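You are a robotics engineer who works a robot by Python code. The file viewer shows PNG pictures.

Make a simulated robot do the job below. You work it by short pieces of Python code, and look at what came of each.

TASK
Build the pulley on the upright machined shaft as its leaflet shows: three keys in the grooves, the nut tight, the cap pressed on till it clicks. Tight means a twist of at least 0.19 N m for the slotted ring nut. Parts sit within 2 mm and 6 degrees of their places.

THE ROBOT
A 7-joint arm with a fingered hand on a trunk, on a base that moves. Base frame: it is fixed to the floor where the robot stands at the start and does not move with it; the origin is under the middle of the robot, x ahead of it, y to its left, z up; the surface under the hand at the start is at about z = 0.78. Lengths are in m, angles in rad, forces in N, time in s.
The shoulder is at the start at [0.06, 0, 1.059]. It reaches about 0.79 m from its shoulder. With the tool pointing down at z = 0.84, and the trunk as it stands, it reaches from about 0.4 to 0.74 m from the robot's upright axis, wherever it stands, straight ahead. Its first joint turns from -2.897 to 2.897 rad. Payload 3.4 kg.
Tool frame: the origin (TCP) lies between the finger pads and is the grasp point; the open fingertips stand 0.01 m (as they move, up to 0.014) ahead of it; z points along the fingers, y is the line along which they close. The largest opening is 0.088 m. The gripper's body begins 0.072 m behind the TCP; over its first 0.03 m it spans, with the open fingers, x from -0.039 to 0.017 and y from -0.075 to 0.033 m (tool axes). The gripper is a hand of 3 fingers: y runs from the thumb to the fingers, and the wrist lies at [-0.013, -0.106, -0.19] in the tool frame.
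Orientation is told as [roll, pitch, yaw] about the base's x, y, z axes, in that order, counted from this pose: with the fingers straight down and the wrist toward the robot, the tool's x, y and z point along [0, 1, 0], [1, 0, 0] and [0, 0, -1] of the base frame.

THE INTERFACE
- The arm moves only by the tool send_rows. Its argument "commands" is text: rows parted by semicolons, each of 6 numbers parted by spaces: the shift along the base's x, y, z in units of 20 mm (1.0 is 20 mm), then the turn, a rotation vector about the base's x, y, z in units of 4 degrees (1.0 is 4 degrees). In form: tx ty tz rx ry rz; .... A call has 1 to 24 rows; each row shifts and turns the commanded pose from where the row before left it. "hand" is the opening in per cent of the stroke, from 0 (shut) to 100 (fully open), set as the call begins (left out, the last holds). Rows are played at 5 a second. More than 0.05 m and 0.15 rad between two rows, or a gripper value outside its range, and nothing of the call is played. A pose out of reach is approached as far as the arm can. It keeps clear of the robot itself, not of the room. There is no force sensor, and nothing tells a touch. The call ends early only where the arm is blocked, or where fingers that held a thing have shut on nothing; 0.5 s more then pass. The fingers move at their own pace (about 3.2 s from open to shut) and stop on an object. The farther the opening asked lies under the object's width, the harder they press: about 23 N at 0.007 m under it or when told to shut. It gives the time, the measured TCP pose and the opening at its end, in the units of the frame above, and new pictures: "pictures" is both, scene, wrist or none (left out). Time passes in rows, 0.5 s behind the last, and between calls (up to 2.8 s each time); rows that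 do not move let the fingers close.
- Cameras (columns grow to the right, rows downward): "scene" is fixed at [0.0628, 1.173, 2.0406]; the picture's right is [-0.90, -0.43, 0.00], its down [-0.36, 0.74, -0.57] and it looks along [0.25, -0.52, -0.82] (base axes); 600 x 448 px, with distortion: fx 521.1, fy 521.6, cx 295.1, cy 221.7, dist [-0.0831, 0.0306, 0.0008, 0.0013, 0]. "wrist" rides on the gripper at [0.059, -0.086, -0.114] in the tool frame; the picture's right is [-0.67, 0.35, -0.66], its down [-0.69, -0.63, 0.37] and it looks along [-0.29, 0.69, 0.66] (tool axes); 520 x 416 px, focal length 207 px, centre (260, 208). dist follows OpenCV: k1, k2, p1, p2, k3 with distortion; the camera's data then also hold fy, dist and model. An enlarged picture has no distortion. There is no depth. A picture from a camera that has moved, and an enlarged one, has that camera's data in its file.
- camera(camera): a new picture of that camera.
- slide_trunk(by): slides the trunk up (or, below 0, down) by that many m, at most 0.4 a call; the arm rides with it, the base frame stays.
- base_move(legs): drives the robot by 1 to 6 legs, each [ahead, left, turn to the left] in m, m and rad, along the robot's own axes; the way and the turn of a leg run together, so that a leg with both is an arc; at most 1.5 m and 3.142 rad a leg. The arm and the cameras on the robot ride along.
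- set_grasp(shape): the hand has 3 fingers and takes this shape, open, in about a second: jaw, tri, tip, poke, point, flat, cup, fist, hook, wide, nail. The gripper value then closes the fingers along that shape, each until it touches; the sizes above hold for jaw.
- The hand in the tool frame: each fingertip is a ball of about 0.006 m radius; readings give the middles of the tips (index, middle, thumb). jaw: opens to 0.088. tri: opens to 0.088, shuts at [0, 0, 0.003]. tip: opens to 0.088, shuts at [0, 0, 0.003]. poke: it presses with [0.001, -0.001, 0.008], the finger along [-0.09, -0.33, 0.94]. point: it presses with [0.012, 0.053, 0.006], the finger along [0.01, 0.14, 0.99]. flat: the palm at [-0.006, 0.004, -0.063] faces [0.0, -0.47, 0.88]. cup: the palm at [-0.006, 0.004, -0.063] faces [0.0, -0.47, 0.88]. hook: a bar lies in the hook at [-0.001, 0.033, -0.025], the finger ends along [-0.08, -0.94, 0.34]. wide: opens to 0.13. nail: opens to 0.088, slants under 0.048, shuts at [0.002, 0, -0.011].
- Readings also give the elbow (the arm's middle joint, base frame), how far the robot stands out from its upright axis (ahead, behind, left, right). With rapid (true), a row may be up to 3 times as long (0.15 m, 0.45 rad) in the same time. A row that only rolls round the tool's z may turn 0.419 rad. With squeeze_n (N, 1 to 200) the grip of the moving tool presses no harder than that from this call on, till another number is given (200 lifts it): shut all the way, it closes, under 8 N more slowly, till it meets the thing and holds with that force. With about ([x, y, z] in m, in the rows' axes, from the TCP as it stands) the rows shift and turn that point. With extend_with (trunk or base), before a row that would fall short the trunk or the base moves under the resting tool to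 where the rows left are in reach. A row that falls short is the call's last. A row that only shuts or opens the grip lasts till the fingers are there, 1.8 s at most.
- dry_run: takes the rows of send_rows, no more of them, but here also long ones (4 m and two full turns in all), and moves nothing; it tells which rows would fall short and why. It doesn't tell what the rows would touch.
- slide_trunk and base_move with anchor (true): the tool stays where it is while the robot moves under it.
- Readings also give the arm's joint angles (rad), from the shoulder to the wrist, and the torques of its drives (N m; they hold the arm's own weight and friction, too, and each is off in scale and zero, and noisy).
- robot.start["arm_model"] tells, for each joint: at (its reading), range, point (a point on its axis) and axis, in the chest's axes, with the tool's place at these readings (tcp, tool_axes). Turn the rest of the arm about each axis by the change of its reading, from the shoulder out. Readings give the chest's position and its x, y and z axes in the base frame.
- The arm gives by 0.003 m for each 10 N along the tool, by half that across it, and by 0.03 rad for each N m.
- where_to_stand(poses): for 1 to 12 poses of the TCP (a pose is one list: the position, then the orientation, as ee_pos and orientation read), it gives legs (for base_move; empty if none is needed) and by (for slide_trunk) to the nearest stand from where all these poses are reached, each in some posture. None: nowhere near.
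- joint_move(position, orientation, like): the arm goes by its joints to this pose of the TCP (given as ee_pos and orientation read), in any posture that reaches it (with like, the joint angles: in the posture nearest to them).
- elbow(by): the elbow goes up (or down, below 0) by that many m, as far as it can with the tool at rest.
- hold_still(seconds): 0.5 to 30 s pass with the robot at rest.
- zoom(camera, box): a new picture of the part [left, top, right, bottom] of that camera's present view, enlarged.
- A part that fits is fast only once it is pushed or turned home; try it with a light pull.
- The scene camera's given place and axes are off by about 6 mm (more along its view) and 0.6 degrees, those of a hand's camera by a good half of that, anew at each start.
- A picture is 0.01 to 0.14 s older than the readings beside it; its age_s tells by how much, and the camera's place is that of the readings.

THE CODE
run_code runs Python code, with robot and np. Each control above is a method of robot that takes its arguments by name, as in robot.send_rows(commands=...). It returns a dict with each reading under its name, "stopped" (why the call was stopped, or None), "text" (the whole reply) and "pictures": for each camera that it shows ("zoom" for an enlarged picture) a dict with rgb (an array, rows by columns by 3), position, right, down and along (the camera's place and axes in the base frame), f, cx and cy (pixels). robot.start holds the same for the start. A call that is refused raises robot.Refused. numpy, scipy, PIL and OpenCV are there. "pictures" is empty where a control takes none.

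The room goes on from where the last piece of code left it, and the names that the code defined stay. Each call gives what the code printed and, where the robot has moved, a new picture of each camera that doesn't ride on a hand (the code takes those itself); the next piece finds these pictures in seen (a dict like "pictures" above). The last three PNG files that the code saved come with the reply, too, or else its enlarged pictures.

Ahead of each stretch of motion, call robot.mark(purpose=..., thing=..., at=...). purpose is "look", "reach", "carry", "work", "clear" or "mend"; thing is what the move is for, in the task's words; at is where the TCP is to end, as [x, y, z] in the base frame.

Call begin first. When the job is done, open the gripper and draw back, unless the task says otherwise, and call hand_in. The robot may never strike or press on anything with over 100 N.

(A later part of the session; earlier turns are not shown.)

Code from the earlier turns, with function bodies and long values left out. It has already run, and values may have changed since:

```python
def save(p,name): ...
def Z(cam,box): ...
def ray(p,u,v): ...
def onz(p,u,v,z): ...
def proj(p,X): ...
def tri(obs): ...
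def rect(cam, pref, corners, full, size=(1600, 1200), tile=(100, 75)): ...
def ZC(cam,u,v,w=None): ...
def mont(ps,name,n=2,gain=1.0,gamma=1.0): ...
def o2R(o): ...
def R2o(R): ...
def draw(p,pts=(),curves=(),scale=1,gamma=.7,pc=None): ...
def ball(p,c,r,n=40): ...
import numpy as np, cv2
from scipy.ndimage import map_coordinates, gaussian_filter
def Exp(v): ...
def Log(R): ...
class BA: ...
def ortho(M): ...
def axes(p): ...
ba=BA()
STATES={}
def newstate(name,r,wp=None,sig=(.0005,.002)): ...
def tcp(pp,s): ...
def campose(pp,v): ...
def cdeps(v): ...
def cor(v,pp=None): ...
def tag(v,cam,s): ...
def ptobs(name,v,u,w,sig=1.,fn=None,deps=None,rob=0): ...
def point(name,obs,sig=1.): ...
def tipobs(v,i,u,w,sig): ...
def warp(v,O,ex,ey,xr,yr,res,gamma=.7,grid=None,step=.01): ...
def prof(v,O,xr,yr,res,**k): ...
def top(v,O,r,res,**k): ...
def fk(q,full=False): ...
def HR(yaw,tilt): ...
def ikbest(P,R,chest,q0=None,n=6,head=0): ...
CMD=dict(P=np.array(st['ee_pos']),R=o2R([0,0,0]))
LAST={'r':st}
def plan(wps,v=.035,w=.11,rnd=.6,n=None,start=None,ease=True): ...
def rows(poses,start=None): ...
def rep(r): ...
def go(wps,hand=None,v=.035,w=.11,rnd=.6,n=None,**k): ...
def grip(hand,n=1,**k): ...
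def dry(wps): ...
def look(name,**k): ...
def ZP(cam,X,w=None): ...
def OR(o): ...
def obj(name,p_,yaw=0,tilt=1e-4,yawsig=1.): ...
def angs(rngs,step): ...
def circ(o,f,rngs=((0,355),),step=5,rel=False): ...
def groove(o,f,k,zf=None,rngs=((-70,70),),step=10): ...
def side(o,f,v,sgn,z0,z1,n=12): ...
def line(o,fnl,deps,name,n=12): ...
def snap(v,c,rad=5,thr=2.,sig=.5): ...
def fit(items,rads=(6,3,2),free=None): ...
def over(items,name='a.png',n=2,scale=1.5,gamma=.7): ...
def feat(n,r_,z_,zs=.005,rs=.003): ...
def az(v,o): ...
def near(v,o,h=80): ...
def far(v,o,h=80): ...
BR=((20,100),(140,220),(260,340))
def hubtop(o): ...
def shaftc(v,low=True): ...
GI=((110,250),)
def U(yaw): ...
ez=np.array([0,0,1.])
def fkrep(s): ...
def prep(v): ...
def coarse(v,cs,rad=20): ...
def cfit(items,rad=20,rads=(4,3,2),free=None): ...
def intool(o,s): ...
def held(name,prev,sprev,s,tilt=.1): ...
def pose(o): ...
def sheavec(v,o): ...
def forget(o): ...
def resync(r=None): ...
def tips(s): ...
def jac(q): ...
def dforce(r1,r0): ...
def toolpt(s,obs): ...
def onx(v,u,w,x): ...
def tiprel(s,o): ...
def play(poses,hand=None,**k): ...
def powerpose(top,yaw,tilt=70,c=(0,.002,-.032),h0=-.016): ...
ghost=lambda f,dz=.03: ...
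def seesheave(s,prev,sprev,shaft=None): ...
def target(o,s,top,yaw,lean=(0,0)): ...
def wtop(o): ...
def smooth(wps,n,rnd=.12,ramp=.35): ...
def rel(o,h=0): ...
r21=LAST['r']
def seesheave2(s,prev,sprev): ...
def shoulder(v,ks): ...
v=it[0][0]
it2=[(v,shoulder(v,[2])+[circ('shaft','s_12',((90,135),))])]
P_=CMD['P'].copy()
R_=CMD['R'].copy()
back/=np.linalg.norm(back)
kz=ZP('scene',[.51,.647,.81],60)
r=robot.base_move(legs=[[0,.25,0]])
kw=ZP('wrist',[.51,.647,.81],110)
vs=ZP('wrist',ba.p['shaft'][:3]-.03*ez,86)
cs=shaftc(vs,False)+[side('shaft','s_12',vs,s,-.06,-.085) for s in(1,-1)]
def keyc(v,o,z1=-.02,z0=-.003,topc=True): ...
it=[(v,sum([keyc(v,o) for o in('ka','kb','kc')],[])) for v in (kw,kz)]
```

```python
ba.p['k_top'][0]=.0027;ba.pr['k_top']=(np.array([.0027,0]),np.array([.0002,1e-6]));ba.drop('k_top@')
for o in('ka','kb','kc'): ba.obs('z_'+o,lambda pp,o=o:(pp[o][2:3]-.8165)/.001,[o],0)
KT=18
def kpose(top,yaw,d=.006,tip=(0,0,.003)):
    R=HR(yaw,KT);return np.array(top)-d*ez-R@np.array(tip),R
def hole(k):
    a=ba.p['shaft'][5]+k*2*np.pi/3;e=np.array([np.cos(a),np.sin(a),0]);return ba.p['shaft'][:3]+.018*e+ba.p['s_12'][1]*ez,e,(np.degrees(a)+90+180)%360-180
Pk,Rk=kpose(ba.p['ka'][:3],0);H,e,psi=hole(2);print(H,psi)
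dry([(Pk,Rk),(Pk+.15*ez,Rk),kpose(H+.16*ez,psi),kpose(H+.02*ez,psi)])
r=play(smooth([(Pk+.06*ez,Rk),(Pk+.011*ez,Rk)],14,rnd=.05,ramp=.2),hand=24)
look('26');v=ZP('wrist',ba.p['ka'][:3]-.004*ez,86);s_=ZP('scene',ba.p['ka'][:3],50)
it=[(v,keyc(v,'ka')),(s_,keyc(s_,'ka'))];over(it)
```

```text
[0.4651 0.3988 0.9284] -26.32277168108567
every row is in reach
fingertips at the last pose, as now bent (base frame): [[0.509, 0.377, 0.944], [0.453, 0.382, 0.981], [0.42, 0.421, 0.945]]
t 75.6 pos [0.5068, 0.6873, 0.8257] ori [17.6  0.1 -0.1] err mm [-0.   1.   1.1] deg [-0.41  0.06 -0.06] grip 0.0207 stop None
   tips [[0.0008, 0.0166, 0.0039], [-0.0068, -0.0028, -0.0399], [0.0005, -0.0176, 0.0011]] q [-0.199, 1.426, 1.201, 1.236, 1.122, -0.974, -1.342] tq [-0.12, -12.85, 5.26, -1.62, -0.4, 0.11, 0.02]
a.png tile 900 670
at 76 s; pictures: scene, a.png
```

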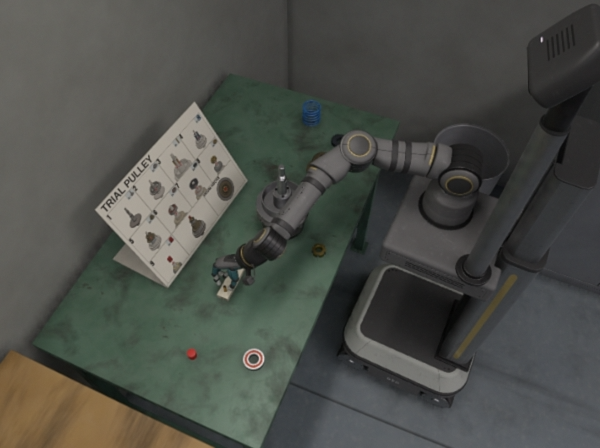

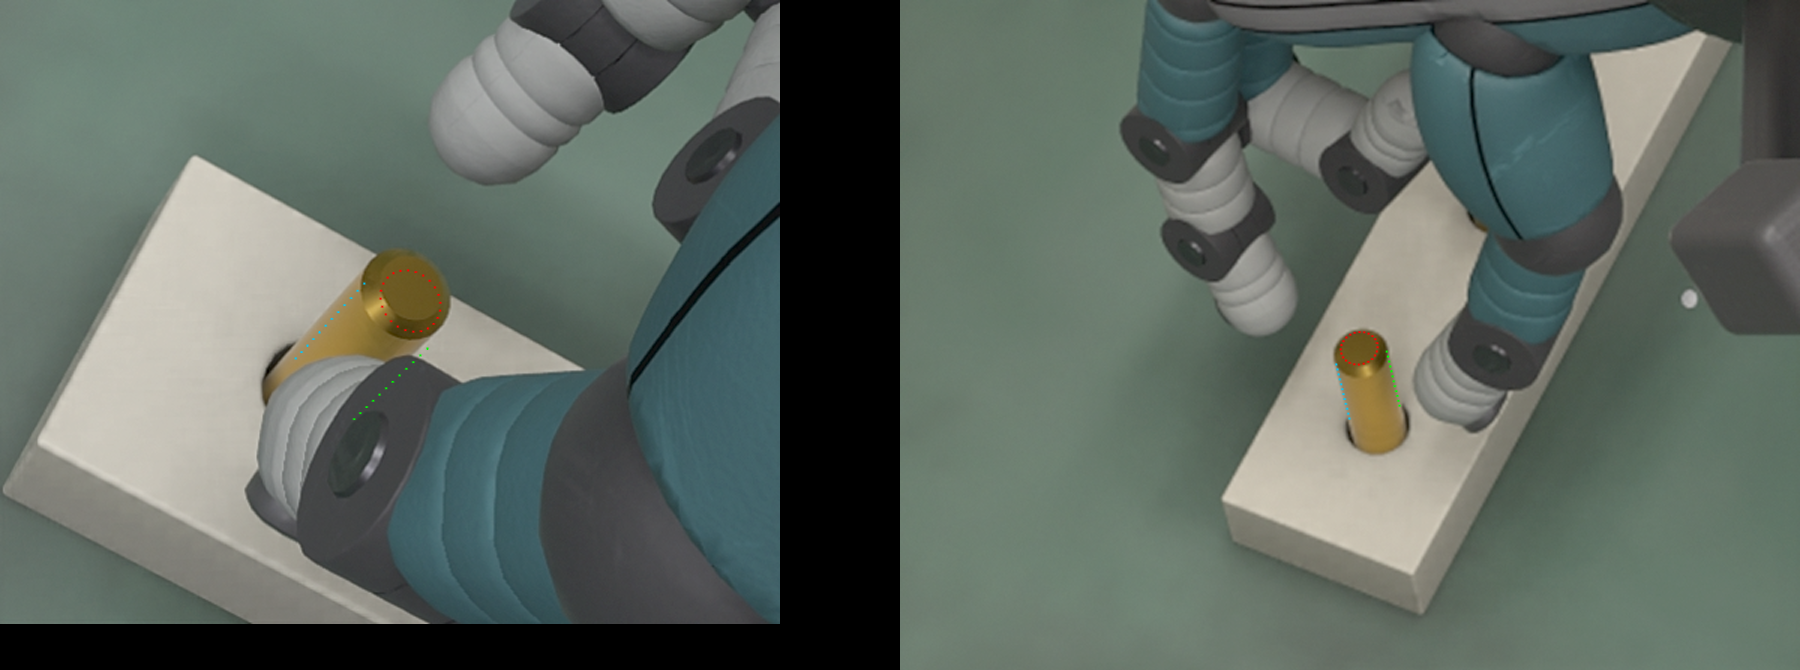

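```python
ba.add('tipr',[.0056,.0064],.001)
def sphere(n,i,v,dirw,half=70):
    t=angs(((-half,half),),10)
    def fn(pp,dt=0):
        c_=pp[n];d=c_-campose(pp,v)[0];d/=np.linalg.norm(d);a=dirw-d*(dirw@d);a/=np.linalg.norm(a);b=np.cross(d,a)
        return c_+pp['tipr'][i]*(np.outer(np.cos(t+dt),a)+np.outer(np.sin(t+dt),b))
    return dict(fn=fn,deps=[n,'tipr'],name=n+'.ball')
def tipcurves(s,vs):
    a,b=tcp(ba.p,s);T=tips(s);ba.add('ti'+s,T[0],.003);ba.add('tt'+s,T[2],.003)
    return [(v,[sphere('ti'+s,0,v,b@[0,-.45,.9]),sphere('tt'+s,1,v,b@[0,.75,.65],50)]) for v in vs]
def tt(s,X):
    a,b=tcp(ba.p,s);return np.round(b.T@(X-a)*1000,2)
o='ka';it=[(v,[circ(o,'k_top',step=15),circ(o,'k_r',far(v,o,80),15),side(o,'k_r',v,-1,-.003,-.02),side(o,'k_r',v,1,-.002,-.005,4)]),(s_,keyc(s_,o))]
cfit(it,10,(3,2,2));it2=tipcurves('26',[v,s_])
for a,cs in it2:
    for c in cs: cfit([(a,[c])],12,(3,),free=[c['deps'][0]])
fit(it2,(4,3,2));pose(o);ba.show('k_top','k_r','tipr','st_26')
print('key top in tool',tt('26',ba.p[o][:3]),'index',tt('26',ba.p['ti26']),'thumb',tt('26',ba.p['tt26']))
over([(it[i][0],it[i][1]+it2[i][1]) for i in(0,1)])
```

```text
shift wrist 1 -8
shift scene 0 -3
shift wrist 5 5
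shift wrist 0 3
shift scene 0 1
shift scene -4 2
ka pos [506.8  687.62 817.78] axis lean x,y deg [ 0.33 -0.47] yaw 0.0 sd [0.58 0.5  0.73 0.3  0.67 0.06]
k_top [2.8 0. ] +- [0.03 0.  ]
k_r [ 3.86 -1.12] +- [0.02 0.13]
tipr [5.55 6.8 ] +- [0.1  0.23]
st_26 [ 0.17 -0.23 -1.07 -0.47 -0.08  0.08] +- [0.48 0.48 0.58 1.94 1.97 1.97]
key top in tool [-1.56 -0.2   6.7 ] index [ 0.04 16.2   3.69] thumb [ -0.28 -17.77   1.82]
a.png tile 900 670
at 76 s; pictures: a.png
```

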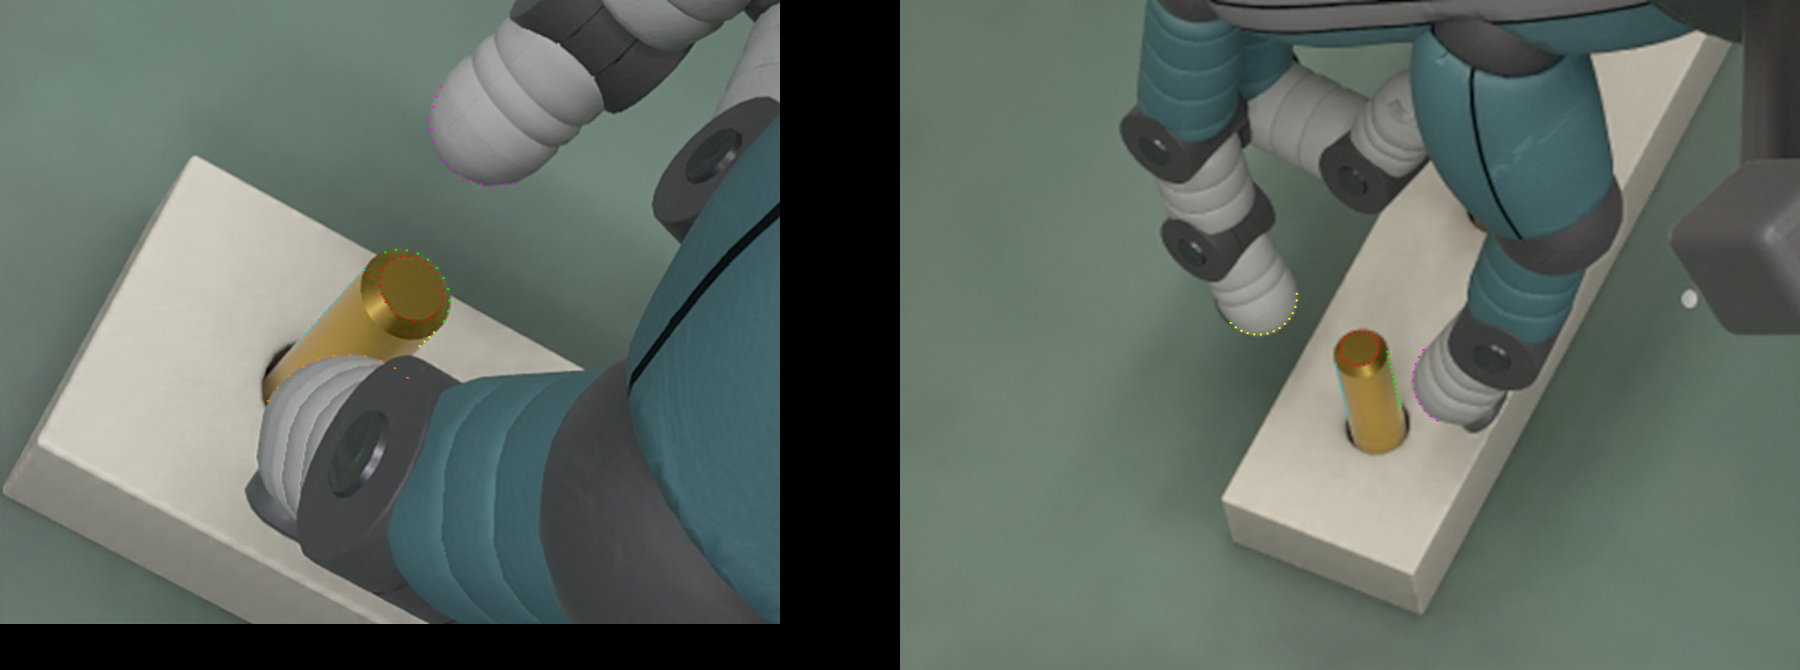

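```python
r=go([(CMD['P']-.0102*ez,None)],n=2)
r=grip(0,n=2,squeeze_n=8)
look('27');o='ka27';ba.add(o,ba.p['ka'],[.05]*3+[.1,.1,1e-3]);v=ZP('wrist',ba.p['ka'][:3]-.004*ez,86);s_=ZP('scene',ba.p['ka'][:3],50)
it=[(v,[circ(o,'k_top',step=15),circ(o,'k_r',far(v,o,80),15),side(o,'k_r',v,-1,-.003,-.02)]),(s_,keyc(s_,o,-.02,-.012))]
cfit(it,12,(3,2,2));pose(o);over(it)
```

```text
t 76.5 pos [0.5053, 0.6874, 0.8162] ori [17.6  0.1 -0.1] err mm [-1.5  1.1  1.8] deg [-0.41  0.06 -0.06] grip 0.0207 stop None
   tips [[0.0008, 0.0166, 0.0039], [-0.0068, -0.0028, -0.0399], [0.0005, -0.0176, 0.0011]] q [-0.206, 1.442, 1.187, 1.229, 1.108, -0.96, -1.328] tq [-0.22, -13.38, 5.34, -2.05, -0.31, 0.1, -0.05]
t 78.0 pos [0.5056, 0.6877, 0.8161] ori [17.6  0.1 -0.2] err mm [-1.2  1.4  1.7] deg [-0.41  0.06 -0.17] grip 0.0044 stop None
   tips [[0.0014, 0.0051, 0.0031], [-0.0069, -0.0032, -0.0442], [0.0001, -0.01, 0.0016]] q [-0.206, 1.442, 1.187, 1.227, 1.11, -0.96, -1.33] tq [0.09, -13.18, 5.27, -1.8, -0.36, 0.1, -0.01]
shift wrist -2 12
shift scene 4 4
ka27 pos [504.98 687.67 819.41] axis lean x,y deg [-0.55 -0.77] yaw 0.0 sd [0.74 0.63 1.37 0.33 0.83 0.06]
a.png tile 900 670
at 78 s; pictures: scene, a.png
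```

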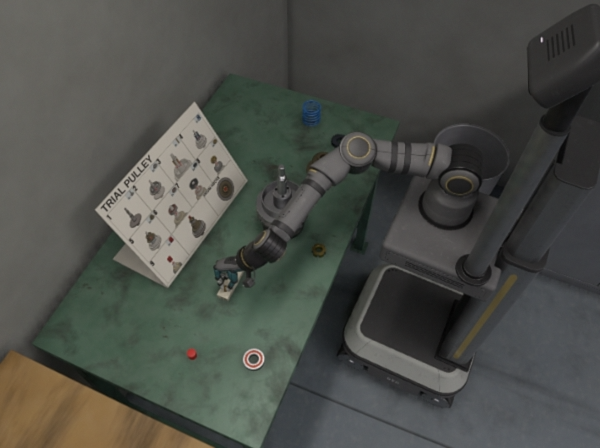

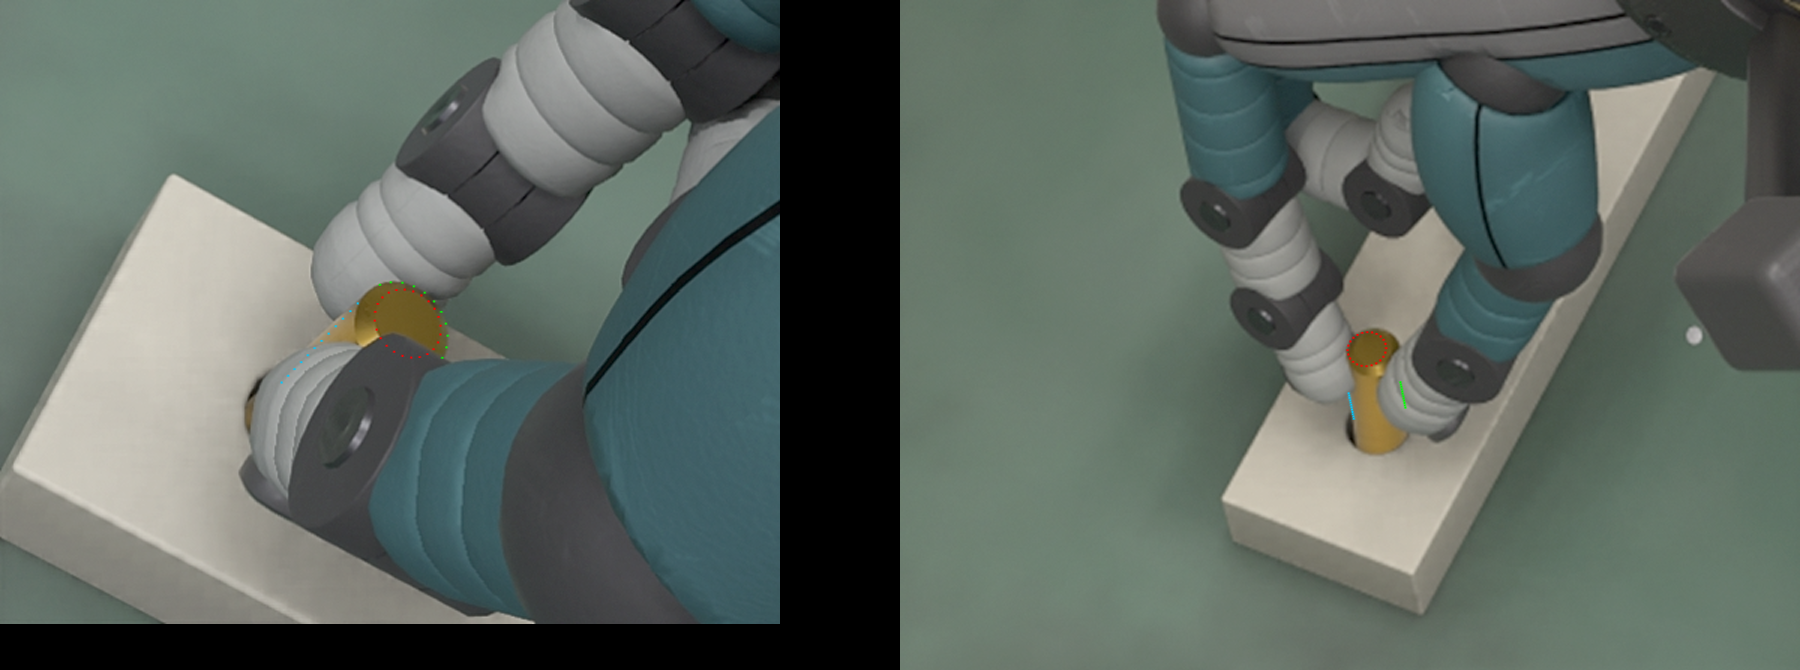

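```python
forget('ka27');ba.solve()
robot.mark(purpose='carry',thing='first key',at=kpose(H+.014*ez,psi)[0].tolist())
r=go([(CMD['P']+.028*ez,None)],n=4)
look('28');o='ka28';a,b=tcp(ba.p,'28');obj(o,a+b@[0,-.0022,.0027]+.0055*ez,0,.15,1e-3)
v=ZP('wrist',ba.p[o][:3]-.01*ez,60);s_=ZP('scene',ba.p[o][:3]-.012*ez,33)
feat('k_bot',3.87,-36);feat('k_end',2.8,-37)
over([(v,[circ(o,'k_top',step=15),circ(o,'k_bot',step=15)]),(s_,[circ(o,'k_top',step=15),circ(o,'k_bot',step=15)])],scale=1.5)
```

```text
t 79.2 pos [0.5075, 0.6845, 0.842] ori [17.7 -0.1 -0.1] err mm [ 0.7 -1.8 -0.4] deg [-0.3  -0.06 -0.06] grip 0.0035 stop None
   tips [[0.0014, 0.0051, 0.0031], [-0.0065, -0.0025, -0.049], [0.0001, -0.01, 0.0016]] q [-0.187, 1.389, 1.215, 1.251, 1.159, -0.988, -1.363] tq [0.01, -13.27, 5.54, -2.34, -0.29, 0.06, -0.06]
a.png tile 900 670
at 79 s; pictures: scene, a.png
```

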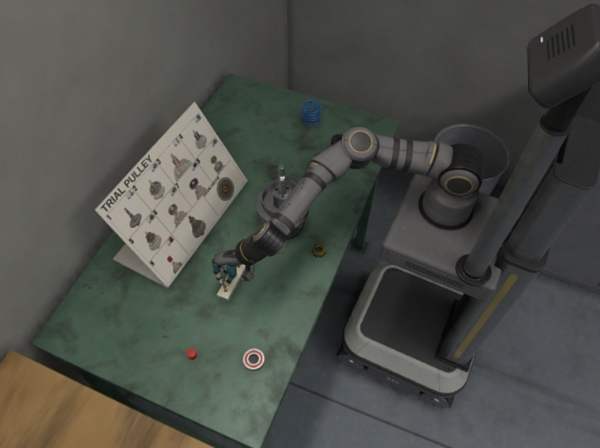

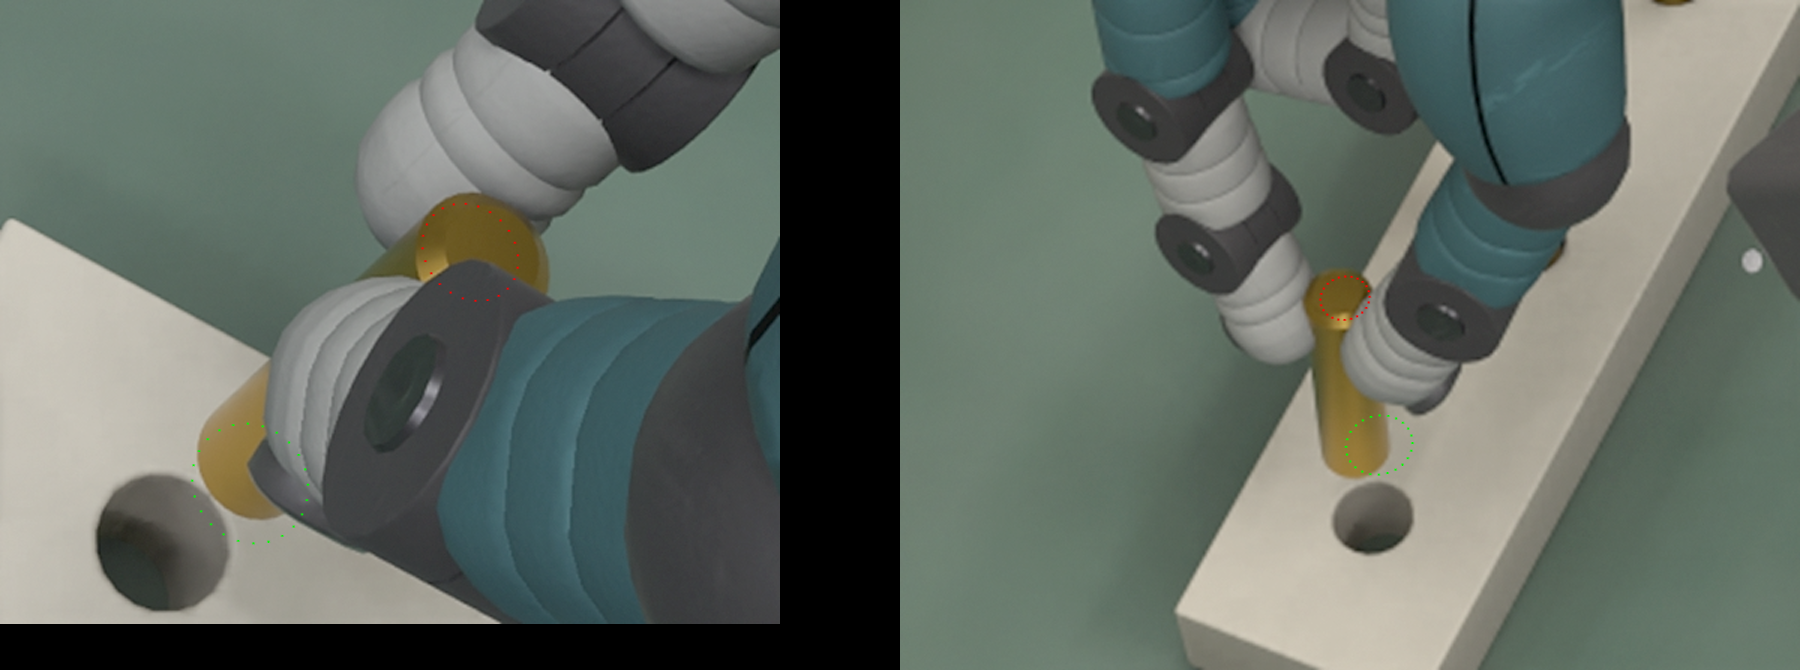

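```python
def z2f(v,pts): return [((a+.5-v['cx'])/v['f'],(b+.5-v['cy'])/v['f']) for a,b in pts]
def f2z(v,pts): return [(a*v['f']+v['cx']-.5,b*v['f']+v['cy']-.5) for a,b in pts]
def goldmask(v):
    im=gaussian_filter(np.asarray(v['rgb']).astype(float),(1,1,0));g=((im[...,0]>1.55*im[...,2]+3)&(im[...,0]>im[...,1])).astype(np.uint8)
    g=cv2.morphologyEx(g,cv2.MORPH_CLOSE,np.ones((5,5)));return cv2.dilate(g,np.ones((5,5)))
_snap=snap
def snap(v,c,rad=5,thr=2.,sig=.5):
    if c.get('gold'):
        if 'gm' not in v: v['gm']=goldmask(v)
        q=np.round(proj(cor(v),c['fn'](ba.p))).astype(int);h,w=v['gm'].shape
        ok=v['gm'][np.clip(q[:,1],0,h-1),np.clip(q[:,0],0,w-1)]>0
        if ok.sum()<3: prep(v);ba.res.pop(f"{c['name']}@{v['cam'][0]}{v['st']}#{v['id']}",None);return
        f0=c['fn'];c=dict(c,fn=lambda pp,dt=0:f0(pp,dt)[ok])
    return _snap(v,c,rad,thr,sig)
def keyall(v,o):
    tp=[circ(o,'k_top',near(v,o,110) if v['cam']=='scene' else ((az(v,o)-130,az(v,o)-10),),15),circ(o,'k_r',far(v,o,85),10)]
    bt=[circ(o,'k_bot',near(v,o,85),10)]+[dict(side(o,'k_r',v,s,-.021,-.034,8),name=f'{o}.lo{s}') for s in((1,-1) if v['cam']=='scene' else (-1,))]
    md=[side(o,'k_r',v,-1,-.002,-.009,6)] if v['cam']=='wrist' else []
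    for c in tp+bt+md: c['gold']=True
    return tp,bt,md
ba.obs('kbotr',lambda pp:(pp['k_bot'][:1]-pp['k_r'][0])/1e-5,['k_bot','k_r'],0)
def keyinit(o,picks):
    for v,t_,b_ in picks:
        if t_ is not None: ptobs('tmp',v,*t_,2,lambda pp:pp[o][:3],[o])
        if b_ is not None: ptobs('tmp',v,*b_,2,lambda pp:pp[o][:3]+pp['k_bot'][1]*OR(pp[o])[:,2],[o,'k_bot'])
    ba.solve();ba.drop('tmp')
def keyfit(o,views,rads=(4,3,2)):
    it=[(v,sum(keyall(v,o),[])) for v in views];fit(it,rads);return it
def krep(o,s):
    pose(o);t_,R_=intool(o,s);print('top in tool',t_*1000,'end in tool',(t_+(ba.p['k_bot'][1]-.0011)*R_[:,2])*1000)
keyinit(o,[(v,np.array([489,245])/1.5,np.array([256,459])/1.5),(s_,np.array([438,294])/1.5,np.array([455,446])/1.5)])
it=keyfit(o,[v,s_]);krep(o,'28');ba.show('k_bot','k_r','k_top','st_28');over(it)
```

```text
ka28 pos [505.71 685.48 846.43] axis lean x,y deg [-2.32 -2.36] yaw 0.0 sd [0.69 0.57 1.13 0.22 0.34 0.06]
top in tool [ 1.4045 -2.4264 -4.32  ] end in tool [-8.611  -0.9698 31.9196]
k_bot [  3.88 -36.53] +- [0.02 0.49]
k_r [ 3.88 -1.15] +- [0.02 0.09]
k_top [2.79 0.  ] +- [0.03 0.  ]
st_28 [ 0.64  0.96 -0.11  0.25 -0.12 -0.01] +- [0.43 0.47 0.64 1.97 1.93 2.  ]
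a.png tile 900 670
at 79 s; pictures: a.png
```

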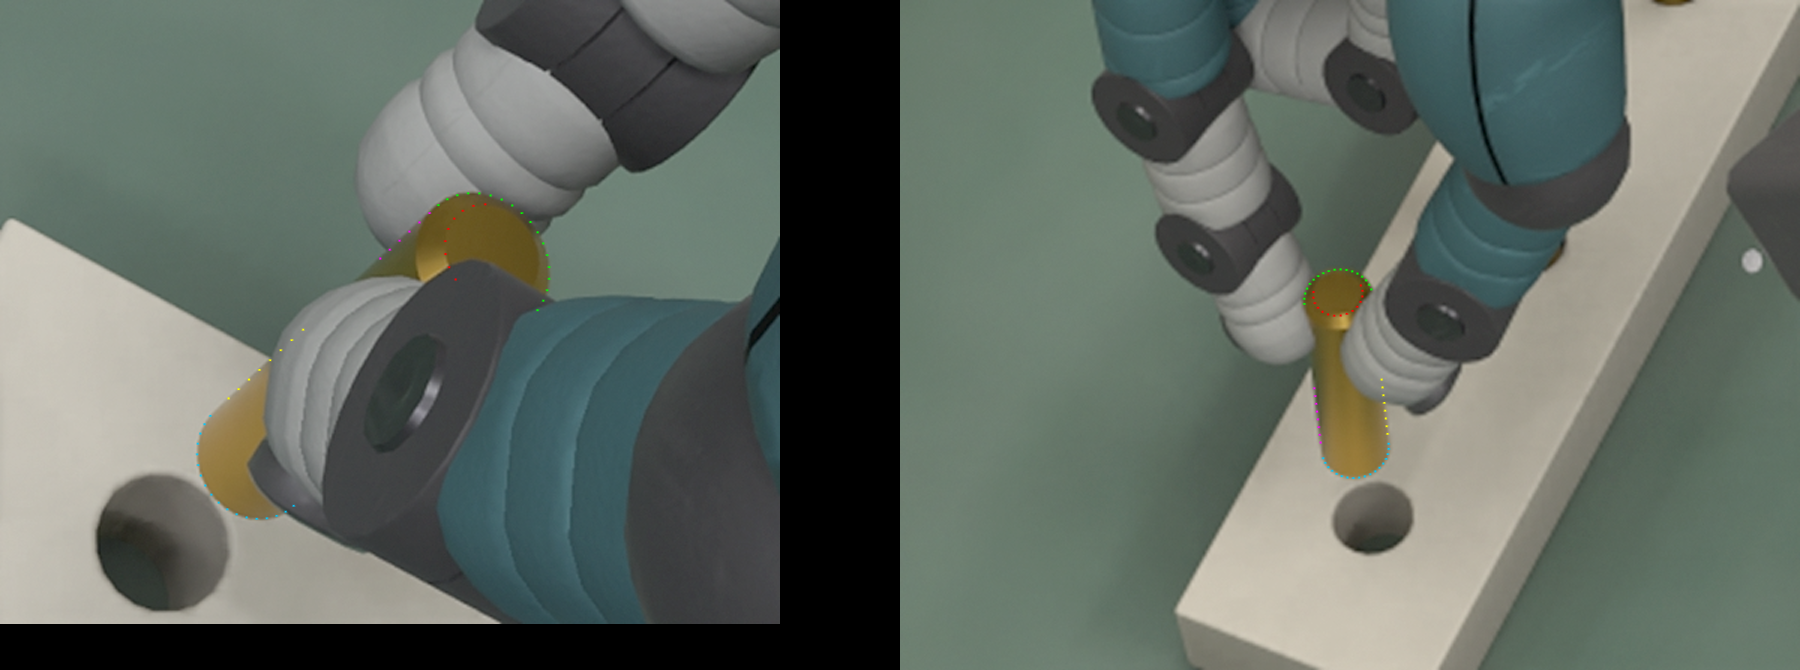

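```python
ba.obs('klen',lambda pp:(pp['k_bot'][1:]+.03675)/.00015,['k_bot'],0);ba.solve();KL=.0379
def utarget(o,s,top,psi):
    # hand pose that puts the held thing's axis upright with its top at 'top', closing line at azimuth psi
    t_,R_=intool(o,s);z_=R_[:,2];y_=np.array([0,1.,0])-z_*z_[1];y_/=np.linalg.norm(y_);A=np.array([y_,np.cross(z_,y_),z_])
    Rt=Exp([0,0,np.radians(psi)])@A;return np.array(top)-Rt@t_,Rt
def link(o1,s1,o2,s2,sp=.00005,sa=.001):
    def f(pp):
        out=[]
        for o,s in((o1,s1),(o2,s2)):
            a,b=tcp(pp,s);out.append(np.r_[b.T@(pp[o][:3]-a)/sp,b.T@OR(pp[o])[:,2]/sa])
        return out[0]-out[1]
    ba.obs(f'link {o1}. {o2}.',f,[o1,o2,'st_'+s1,'st_'+s2],0)
H,e,psi=hole(2);K=lambda d,dz,ps=None:utarget('ka28','28',H+d*e+(KL+dz)*ez,psi if ps is None else ps)
wps=[utarget('ka28','28',[.495,.63,1.04],-8),utarget('ka28','28',[.47,.50,1.105],-16),K(.025,.135),K(.012,.05),K(.001,.006)]
ps_=smooth(wps,20,rnd=.04,ramp=.2)
HANDPTS=np.array([[0,8,3,6],[0,-9,3,7],[2,16,-9,8],[0,-19,-13,9],[4,28,-28,9],[3,-33,-44,10],[5,-28,-60,15],[4,26,-65,9],[-13,27,-66,9],[5,5,-77,11],[-14,5,-77,11],[8,-24,-80,12],[-14,-24,-92,14],[-9,8,-28,8],[-10,27,-30,9],[-13,-55,-122,46],[-13,-80,-155,48],[-13,-106,-190,58],[66,-90,-124,24]])/1000
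def clear(poses,extra=(),top=None,rad=.0125,pts=None):
    S=ba.p['shaft'][:3];out=[]
    A=np.r_[HANDPTS if pts is None else pts,np.array(extra).reshape(-1,4)]
    for p_,R_ in poses:
        X=p_+A[:,:3]@R_.T;dr=np.hypot(*(X-S)[:,:2].T)
        d=np.min([np.hypot(np.maximum(dr-r_,0),np.maximum(X[:,2]-z_,0))-A[:,3] for r_,z_ in[(.008,S[2]),(rad,S[2]-.04 if top is None else top),(.0255,S[2]-.102),(.074,S[2]-.126)]],0)
        out.append((round(d.min()*1000),int(d.argmin())))
    return out
print(clear(ps_,[[-.0086,-.001,.029,.004]]));dry(ps_)
```

```text
[(112, 15), (116, 15), (126, 15), (144, 15), (148, 15), (152, 15), (157, 15), (154, 15), (134, 14), (114, 14), (88, 19), (61, 19), (39, 19), (33, 19), (32, 19), (25, 19), (15, 19), (6, 1), (2, 1), (0, 1)]
every row is in reach
fingertips at the last pose, as now bent (base frame): [[0.473, 0.397, 0.966], [0.457, 0.38, 1.014], [0.458, 0.402, 0.967]]
at 79 s; pictures: scene
```

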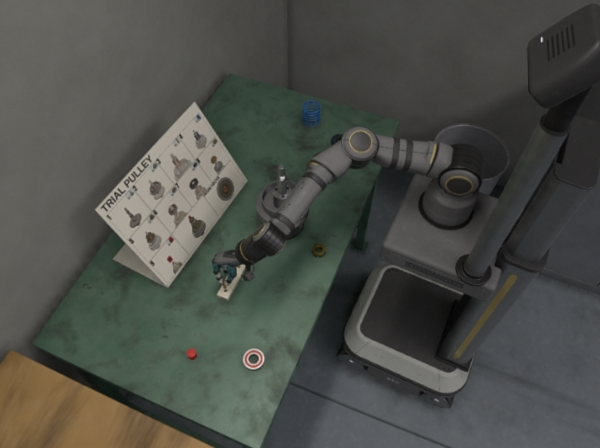

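```python
def ktarget(o,s,k,d,dz,lean=1.8,dt=0):
    H,e,psi=hole(k);E=H+d*e+dz*ez+dt*np.cross(ez,e);P_,R_=utarget(o,s,E+KL*ez,psi);Q=Exp(np.cross(ez,e)*np.radians(lean));return E+Q@(P_-E),Q@R_
wps[-1]=ktarget('ka28','28',2,.001,.006)
r=play(smooth(wps,20,rnd=.04,ramp=.2))
def seekey(s,prev,sprev,k):
    look(s);o=prev[:2]+s;held(o,prev,sprev,s);H=hole(k)[0]
    v=ZP('wrist',H+.018*ez,70);vb=ZP('wrist',ba.p['shaft'][:3]-.07*ez,170);sc=ZP('scene',ba.p['shaft'][:3]-.075*ez,50)
    return o,v,vb,sc
o,v,vb,sc=seekey('29','ka28','28',2)
def hubc(v): 
    return [circ('sh24','h_top'),circ('sh24','h_bore',BR,rel=True)]+[groove('sh24','h_gr',k) for k in range(3)]+shoulder(v,[0,1,2])+[circ('shaft','s_12',near(v,'shaft'))]
over([(x,sum(keyall(x,o),[])+hubc(x)) for x in(v,vb,sc)],scale=1.5)
```

```text
t 83.5 pos [0.4667, 0.3967, 0.9692] ori [ 17.1   2.3 -26.2] err mm [0.2 1.  1.6] deg [-0.22  0.07  0.08] grip 0.0052 stop None
   tips [[0.0014, 0.0051, 0.0031], [-0.0068, -0.0022, -0.0503], [0.0014, -0.0105, 0.0027]] q [0.895, 1.054, 1.707, 2.171, 1.396, -1.281, -1.148] tq [-0.18, -6.12, 5.29, -2.88, -0.54, 0.09, 0.01]
a.png tile 900 670
at 84 s; pictures: scene, a.png
```

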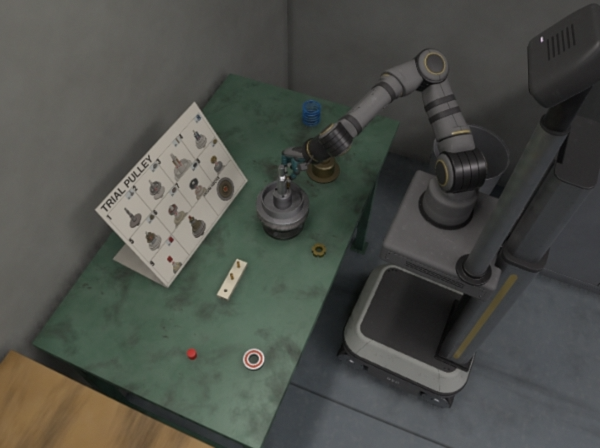

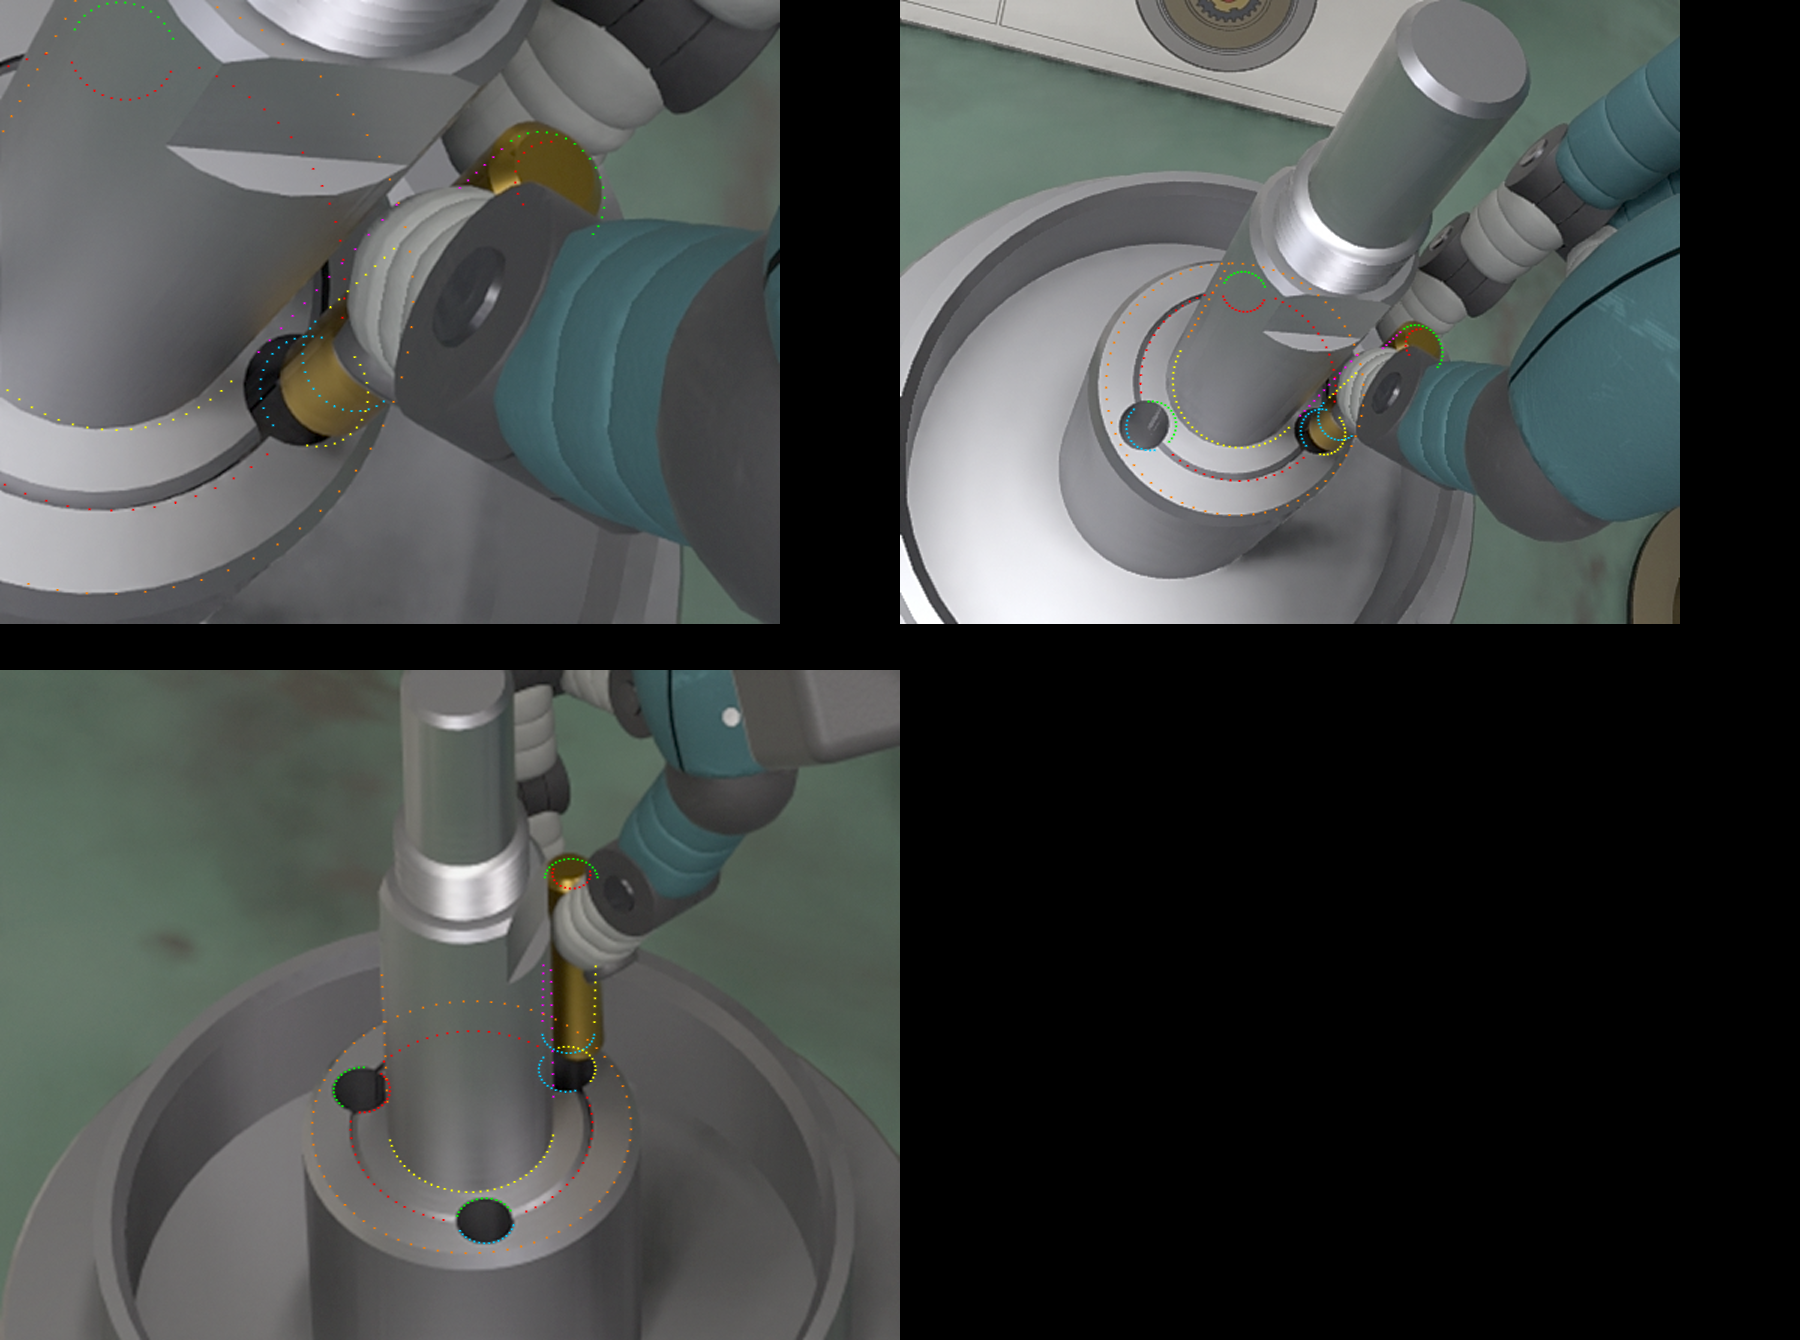

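```python
def hubw(v,vb,k):
    a=k*120;kk=(k-1)%3
    c1=[circ('sh24','h_top',((a-90,a-25),),rel=True),circ('shaft','s_12',((a-95,a-20),),rel=True)]
    c2=[circ('sh24','h_top',((a-200,a-25),),rel=True),groove('sh24','h_gr',kk),groove('shaft','s_gr',kk,'s_12',GI),circ('shaft','s_12',near(vb,'shaft'))]+shaftc(vb,False)
    return [(v,c1),(vb,c2)]
ih=hubw(v,vb,2);cfit(ih[1:],12);fit(ih,(4,2))
ihs=[(sc,[groove('sh24','h_gr',k) for k in(0,1)]+[groove('shaft','s_gr',1,'s_12',GI)])];fit(ihs,(2,))
keyinit(o,[(v,np.array([544,170])/1.5,np.array([331,388])/1.5),(sc,np.array([569,198])/1.5,np.array([578,369])/1.5)])
sc['mask']=[[(250,0),(368,0),(372,300),(250,300)]]
it=keyfit(o,[v,sc]);krep(o,'29')
def krel(o,k):
    H,e,psi=hole(k);O=ba.p[o];z_=OR(O)[:,2];E=O[:3]-KL*z_;t_=np.cross(ez,e);d=E-H
    print('end - hole: radial %.2f tang %.2f up %.2f mm; lean out %.1f tang %.1f deg'%(d@e*1e3,d@t_*1e3,d[2]*1e3,np.degrees(z_@e),np.degrees(z_@t_)));return E,z_
krel(o,2);ba.show('st_29');over([(v,it[0][1]+ih[0][1]),ih[1],it[1]],n=3,scale=1.2)
```

```text
shift wrist -5 0
ka29 pos [466.13 396.62 973.13] axis lean x,y deg [ 3.91 -3.38] yaw -26.02 sd [ 0.56  0.41  0.63  0.16  0.16 57.  ]
top in tool [ 1.6034 -1.1391 -3.4022] end in tool [-8.6343 -3.0594 33.0145]
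end - hole: radial 0.77 tang -2.10 up 7.42 mm; lean out 1.3 tang 5.0 deg
st_29 [ 0.09 -1.    0.16  0.05 -0.15  0.67] +- [0.26 0.29 0.32 0.99 1.18 1.69]
a.png tile 720 536
at 84 s; pictures: none, as the robot has not moved
```

```python
def relcmd(T,s,g=1.):
    a,b=tcp(ba.p,s);cp,cr=STATES[s]['cmd'];return T[0]+g*(cp-a),Exp(g*Log(cr@b.T))@T[1]
print(tcp(ba.p,'29')[0]-CMD['P'])
r=go([relcmd(ktarget('ka29','29',2,0,.002,1.5),'29')],n=3)
def keystep(s,prev,sprev,k,scene=True,mask=None,name='k.png'):
    o,v,vb,sc=seekey(s,prev,sprev,k)
    ih=hubw(v,vb,k);cfit(ih[1:],12);fit(ih,(4,2));held(o,prev,sprev,s)
    views=[v]
    if scene:
        if mask: sc['mask']=mask
        views.append(sc)
    link(o,s,prev,sprev,.0007,.03)
    it=keyfit(o,views,(6,4,3,2));krep(o,s);krel(o,k);print('tcp-cmd',(tcp(ba.p,s)[0]-CMD['P'])*1000)
    over([(v,it[0][1]+ih[0][1]),ih[1],it[1] if scene else (sc,[])],name,n=3,scale=1.2);return v,vb,sc
msk=sc['mask']
v,vb,sc=keystep('30','ka29','29',2,mask=msk)
```

```text
[ 0.0003 -0.      0.0018]
t 84.5 pos [0.4649, 0.3972, 0.964] ori [ 17.5  -2.7 -26.6] err mm [-1.1  0.5  1.6] deg [-0.02  0.   -0.18] grip 0.0052 stop None
   tips [[0.0014, 0.0051, 0.0031], [-0.0068, -0.0022, -0.0503], [0.0014, -0.0105, 0.0027]] q [0.881, 1.037, 1.677, 2.231, 1.29, -1.295, -1.054] tq [0.64, -6.85, 5.07, -2.68, -0.57, -0.05, -0.02]
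shift wrist -2 4
ka30 pos [464.89 397.79 967.88] axis lean x,y deg [-0.56 -2.15] yaw -26.39 sd [ 0.54  0.4   0.6   0.14  0.16 57.  ]
top in tool [ 1.5168 -1.2016 -3.7214] end in tool [-8.4928 -3.2775 32.7901]
end - hole: radial -0.30 tang -0.52 up 1.87 mm; lean out 2.2 tang 0.5 deg
tcp-cmd [-0.0129  0.1902  1.5102]
k.png tile 720 536
at 85 s; pictures: scene
```

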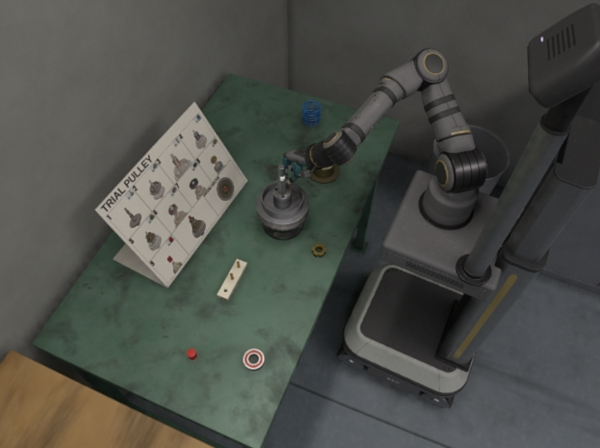

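View /workdir/runs/start0/k.png

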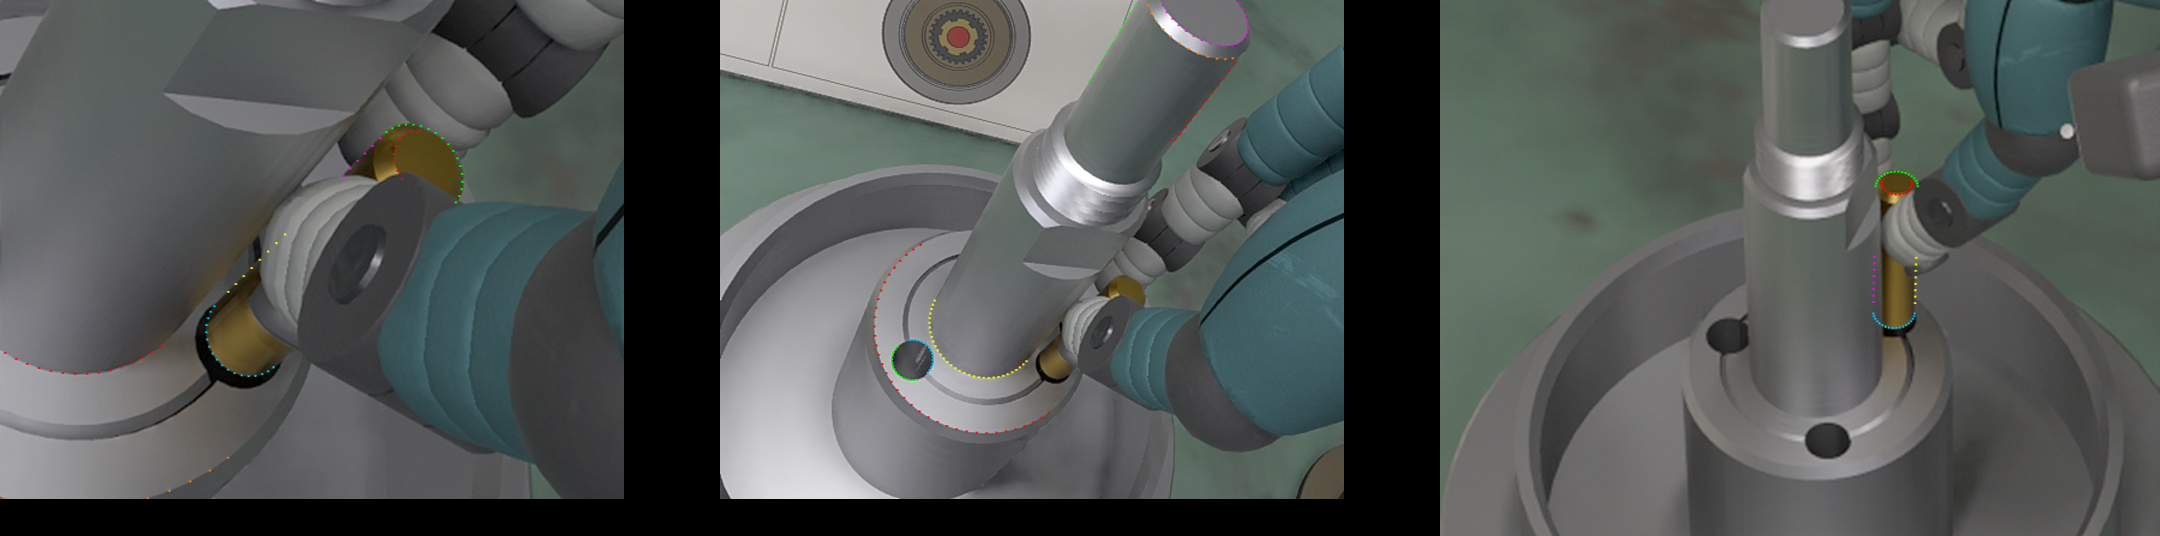

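```python
_over=over
def over(items,name='a.png',n=2,scale=1.5,gamma=.7): _over(items,name,n,min(scale,1990/600/min(n,99)),gamma)
r30=LAST['r']
T1=relcmd(ktarget('ka30','30',2,0,-.002,1.5),'30');T2=relcmd(ktarget('ka30','30',2,-.0001,-.014,1.2),'30')
r=play(plan([T1],n=2)+plan([T2],n=3,start=dict(P=T1[0],R=T1[1])));print(dforce(r,r30))
def keyin(s,prev,sprev,k):
    o,v,vb,sc=seekey(s,prev,sprev,k);ih=hubw(v,vb,k);cfit(ih[1:],12);fit(ih,(4,2));held(o,prev,sprev,s);print('if unslipped:');krel(o,k)
    over([(v,keyall(v,o)[0]),(vb,[]),(sc,keyall(sc,o)[0])],n=3);return v,vb,sc
v,vb,sc=keyin('31','ka30','30',2)
```

```text
t 86.2 pos [0.4663, 0.397, 0.9471] ori [ 16.3  -3.2 -26.4] err mm [-0.1  0.1  0.5] deg [-0.2   0.03 -0.24] grip 0.0048 stop None
   tips [[0.0014, 0.0051, 0.0031], [-0.0068, -0.0022, -0.0503], [-0.0005, -0.0103, 0.0029]] q [0.846, 1.033, 1.618, 2.234, 1.251, -1.286, -1.023] tq [0.2, -6.18, 4.88, -2.84, -0.53, -0.07, -0.01]
[-0.5 -0.3  0.8]
shift wrist 1 2
if unslipped:
end - hole: radial -0.36 tang 0.09 up -14.37 mm; lean out 1.1 tang -0.0 deg
a.png tile 663 494
at 86 s; pictures: scene, a.png
```

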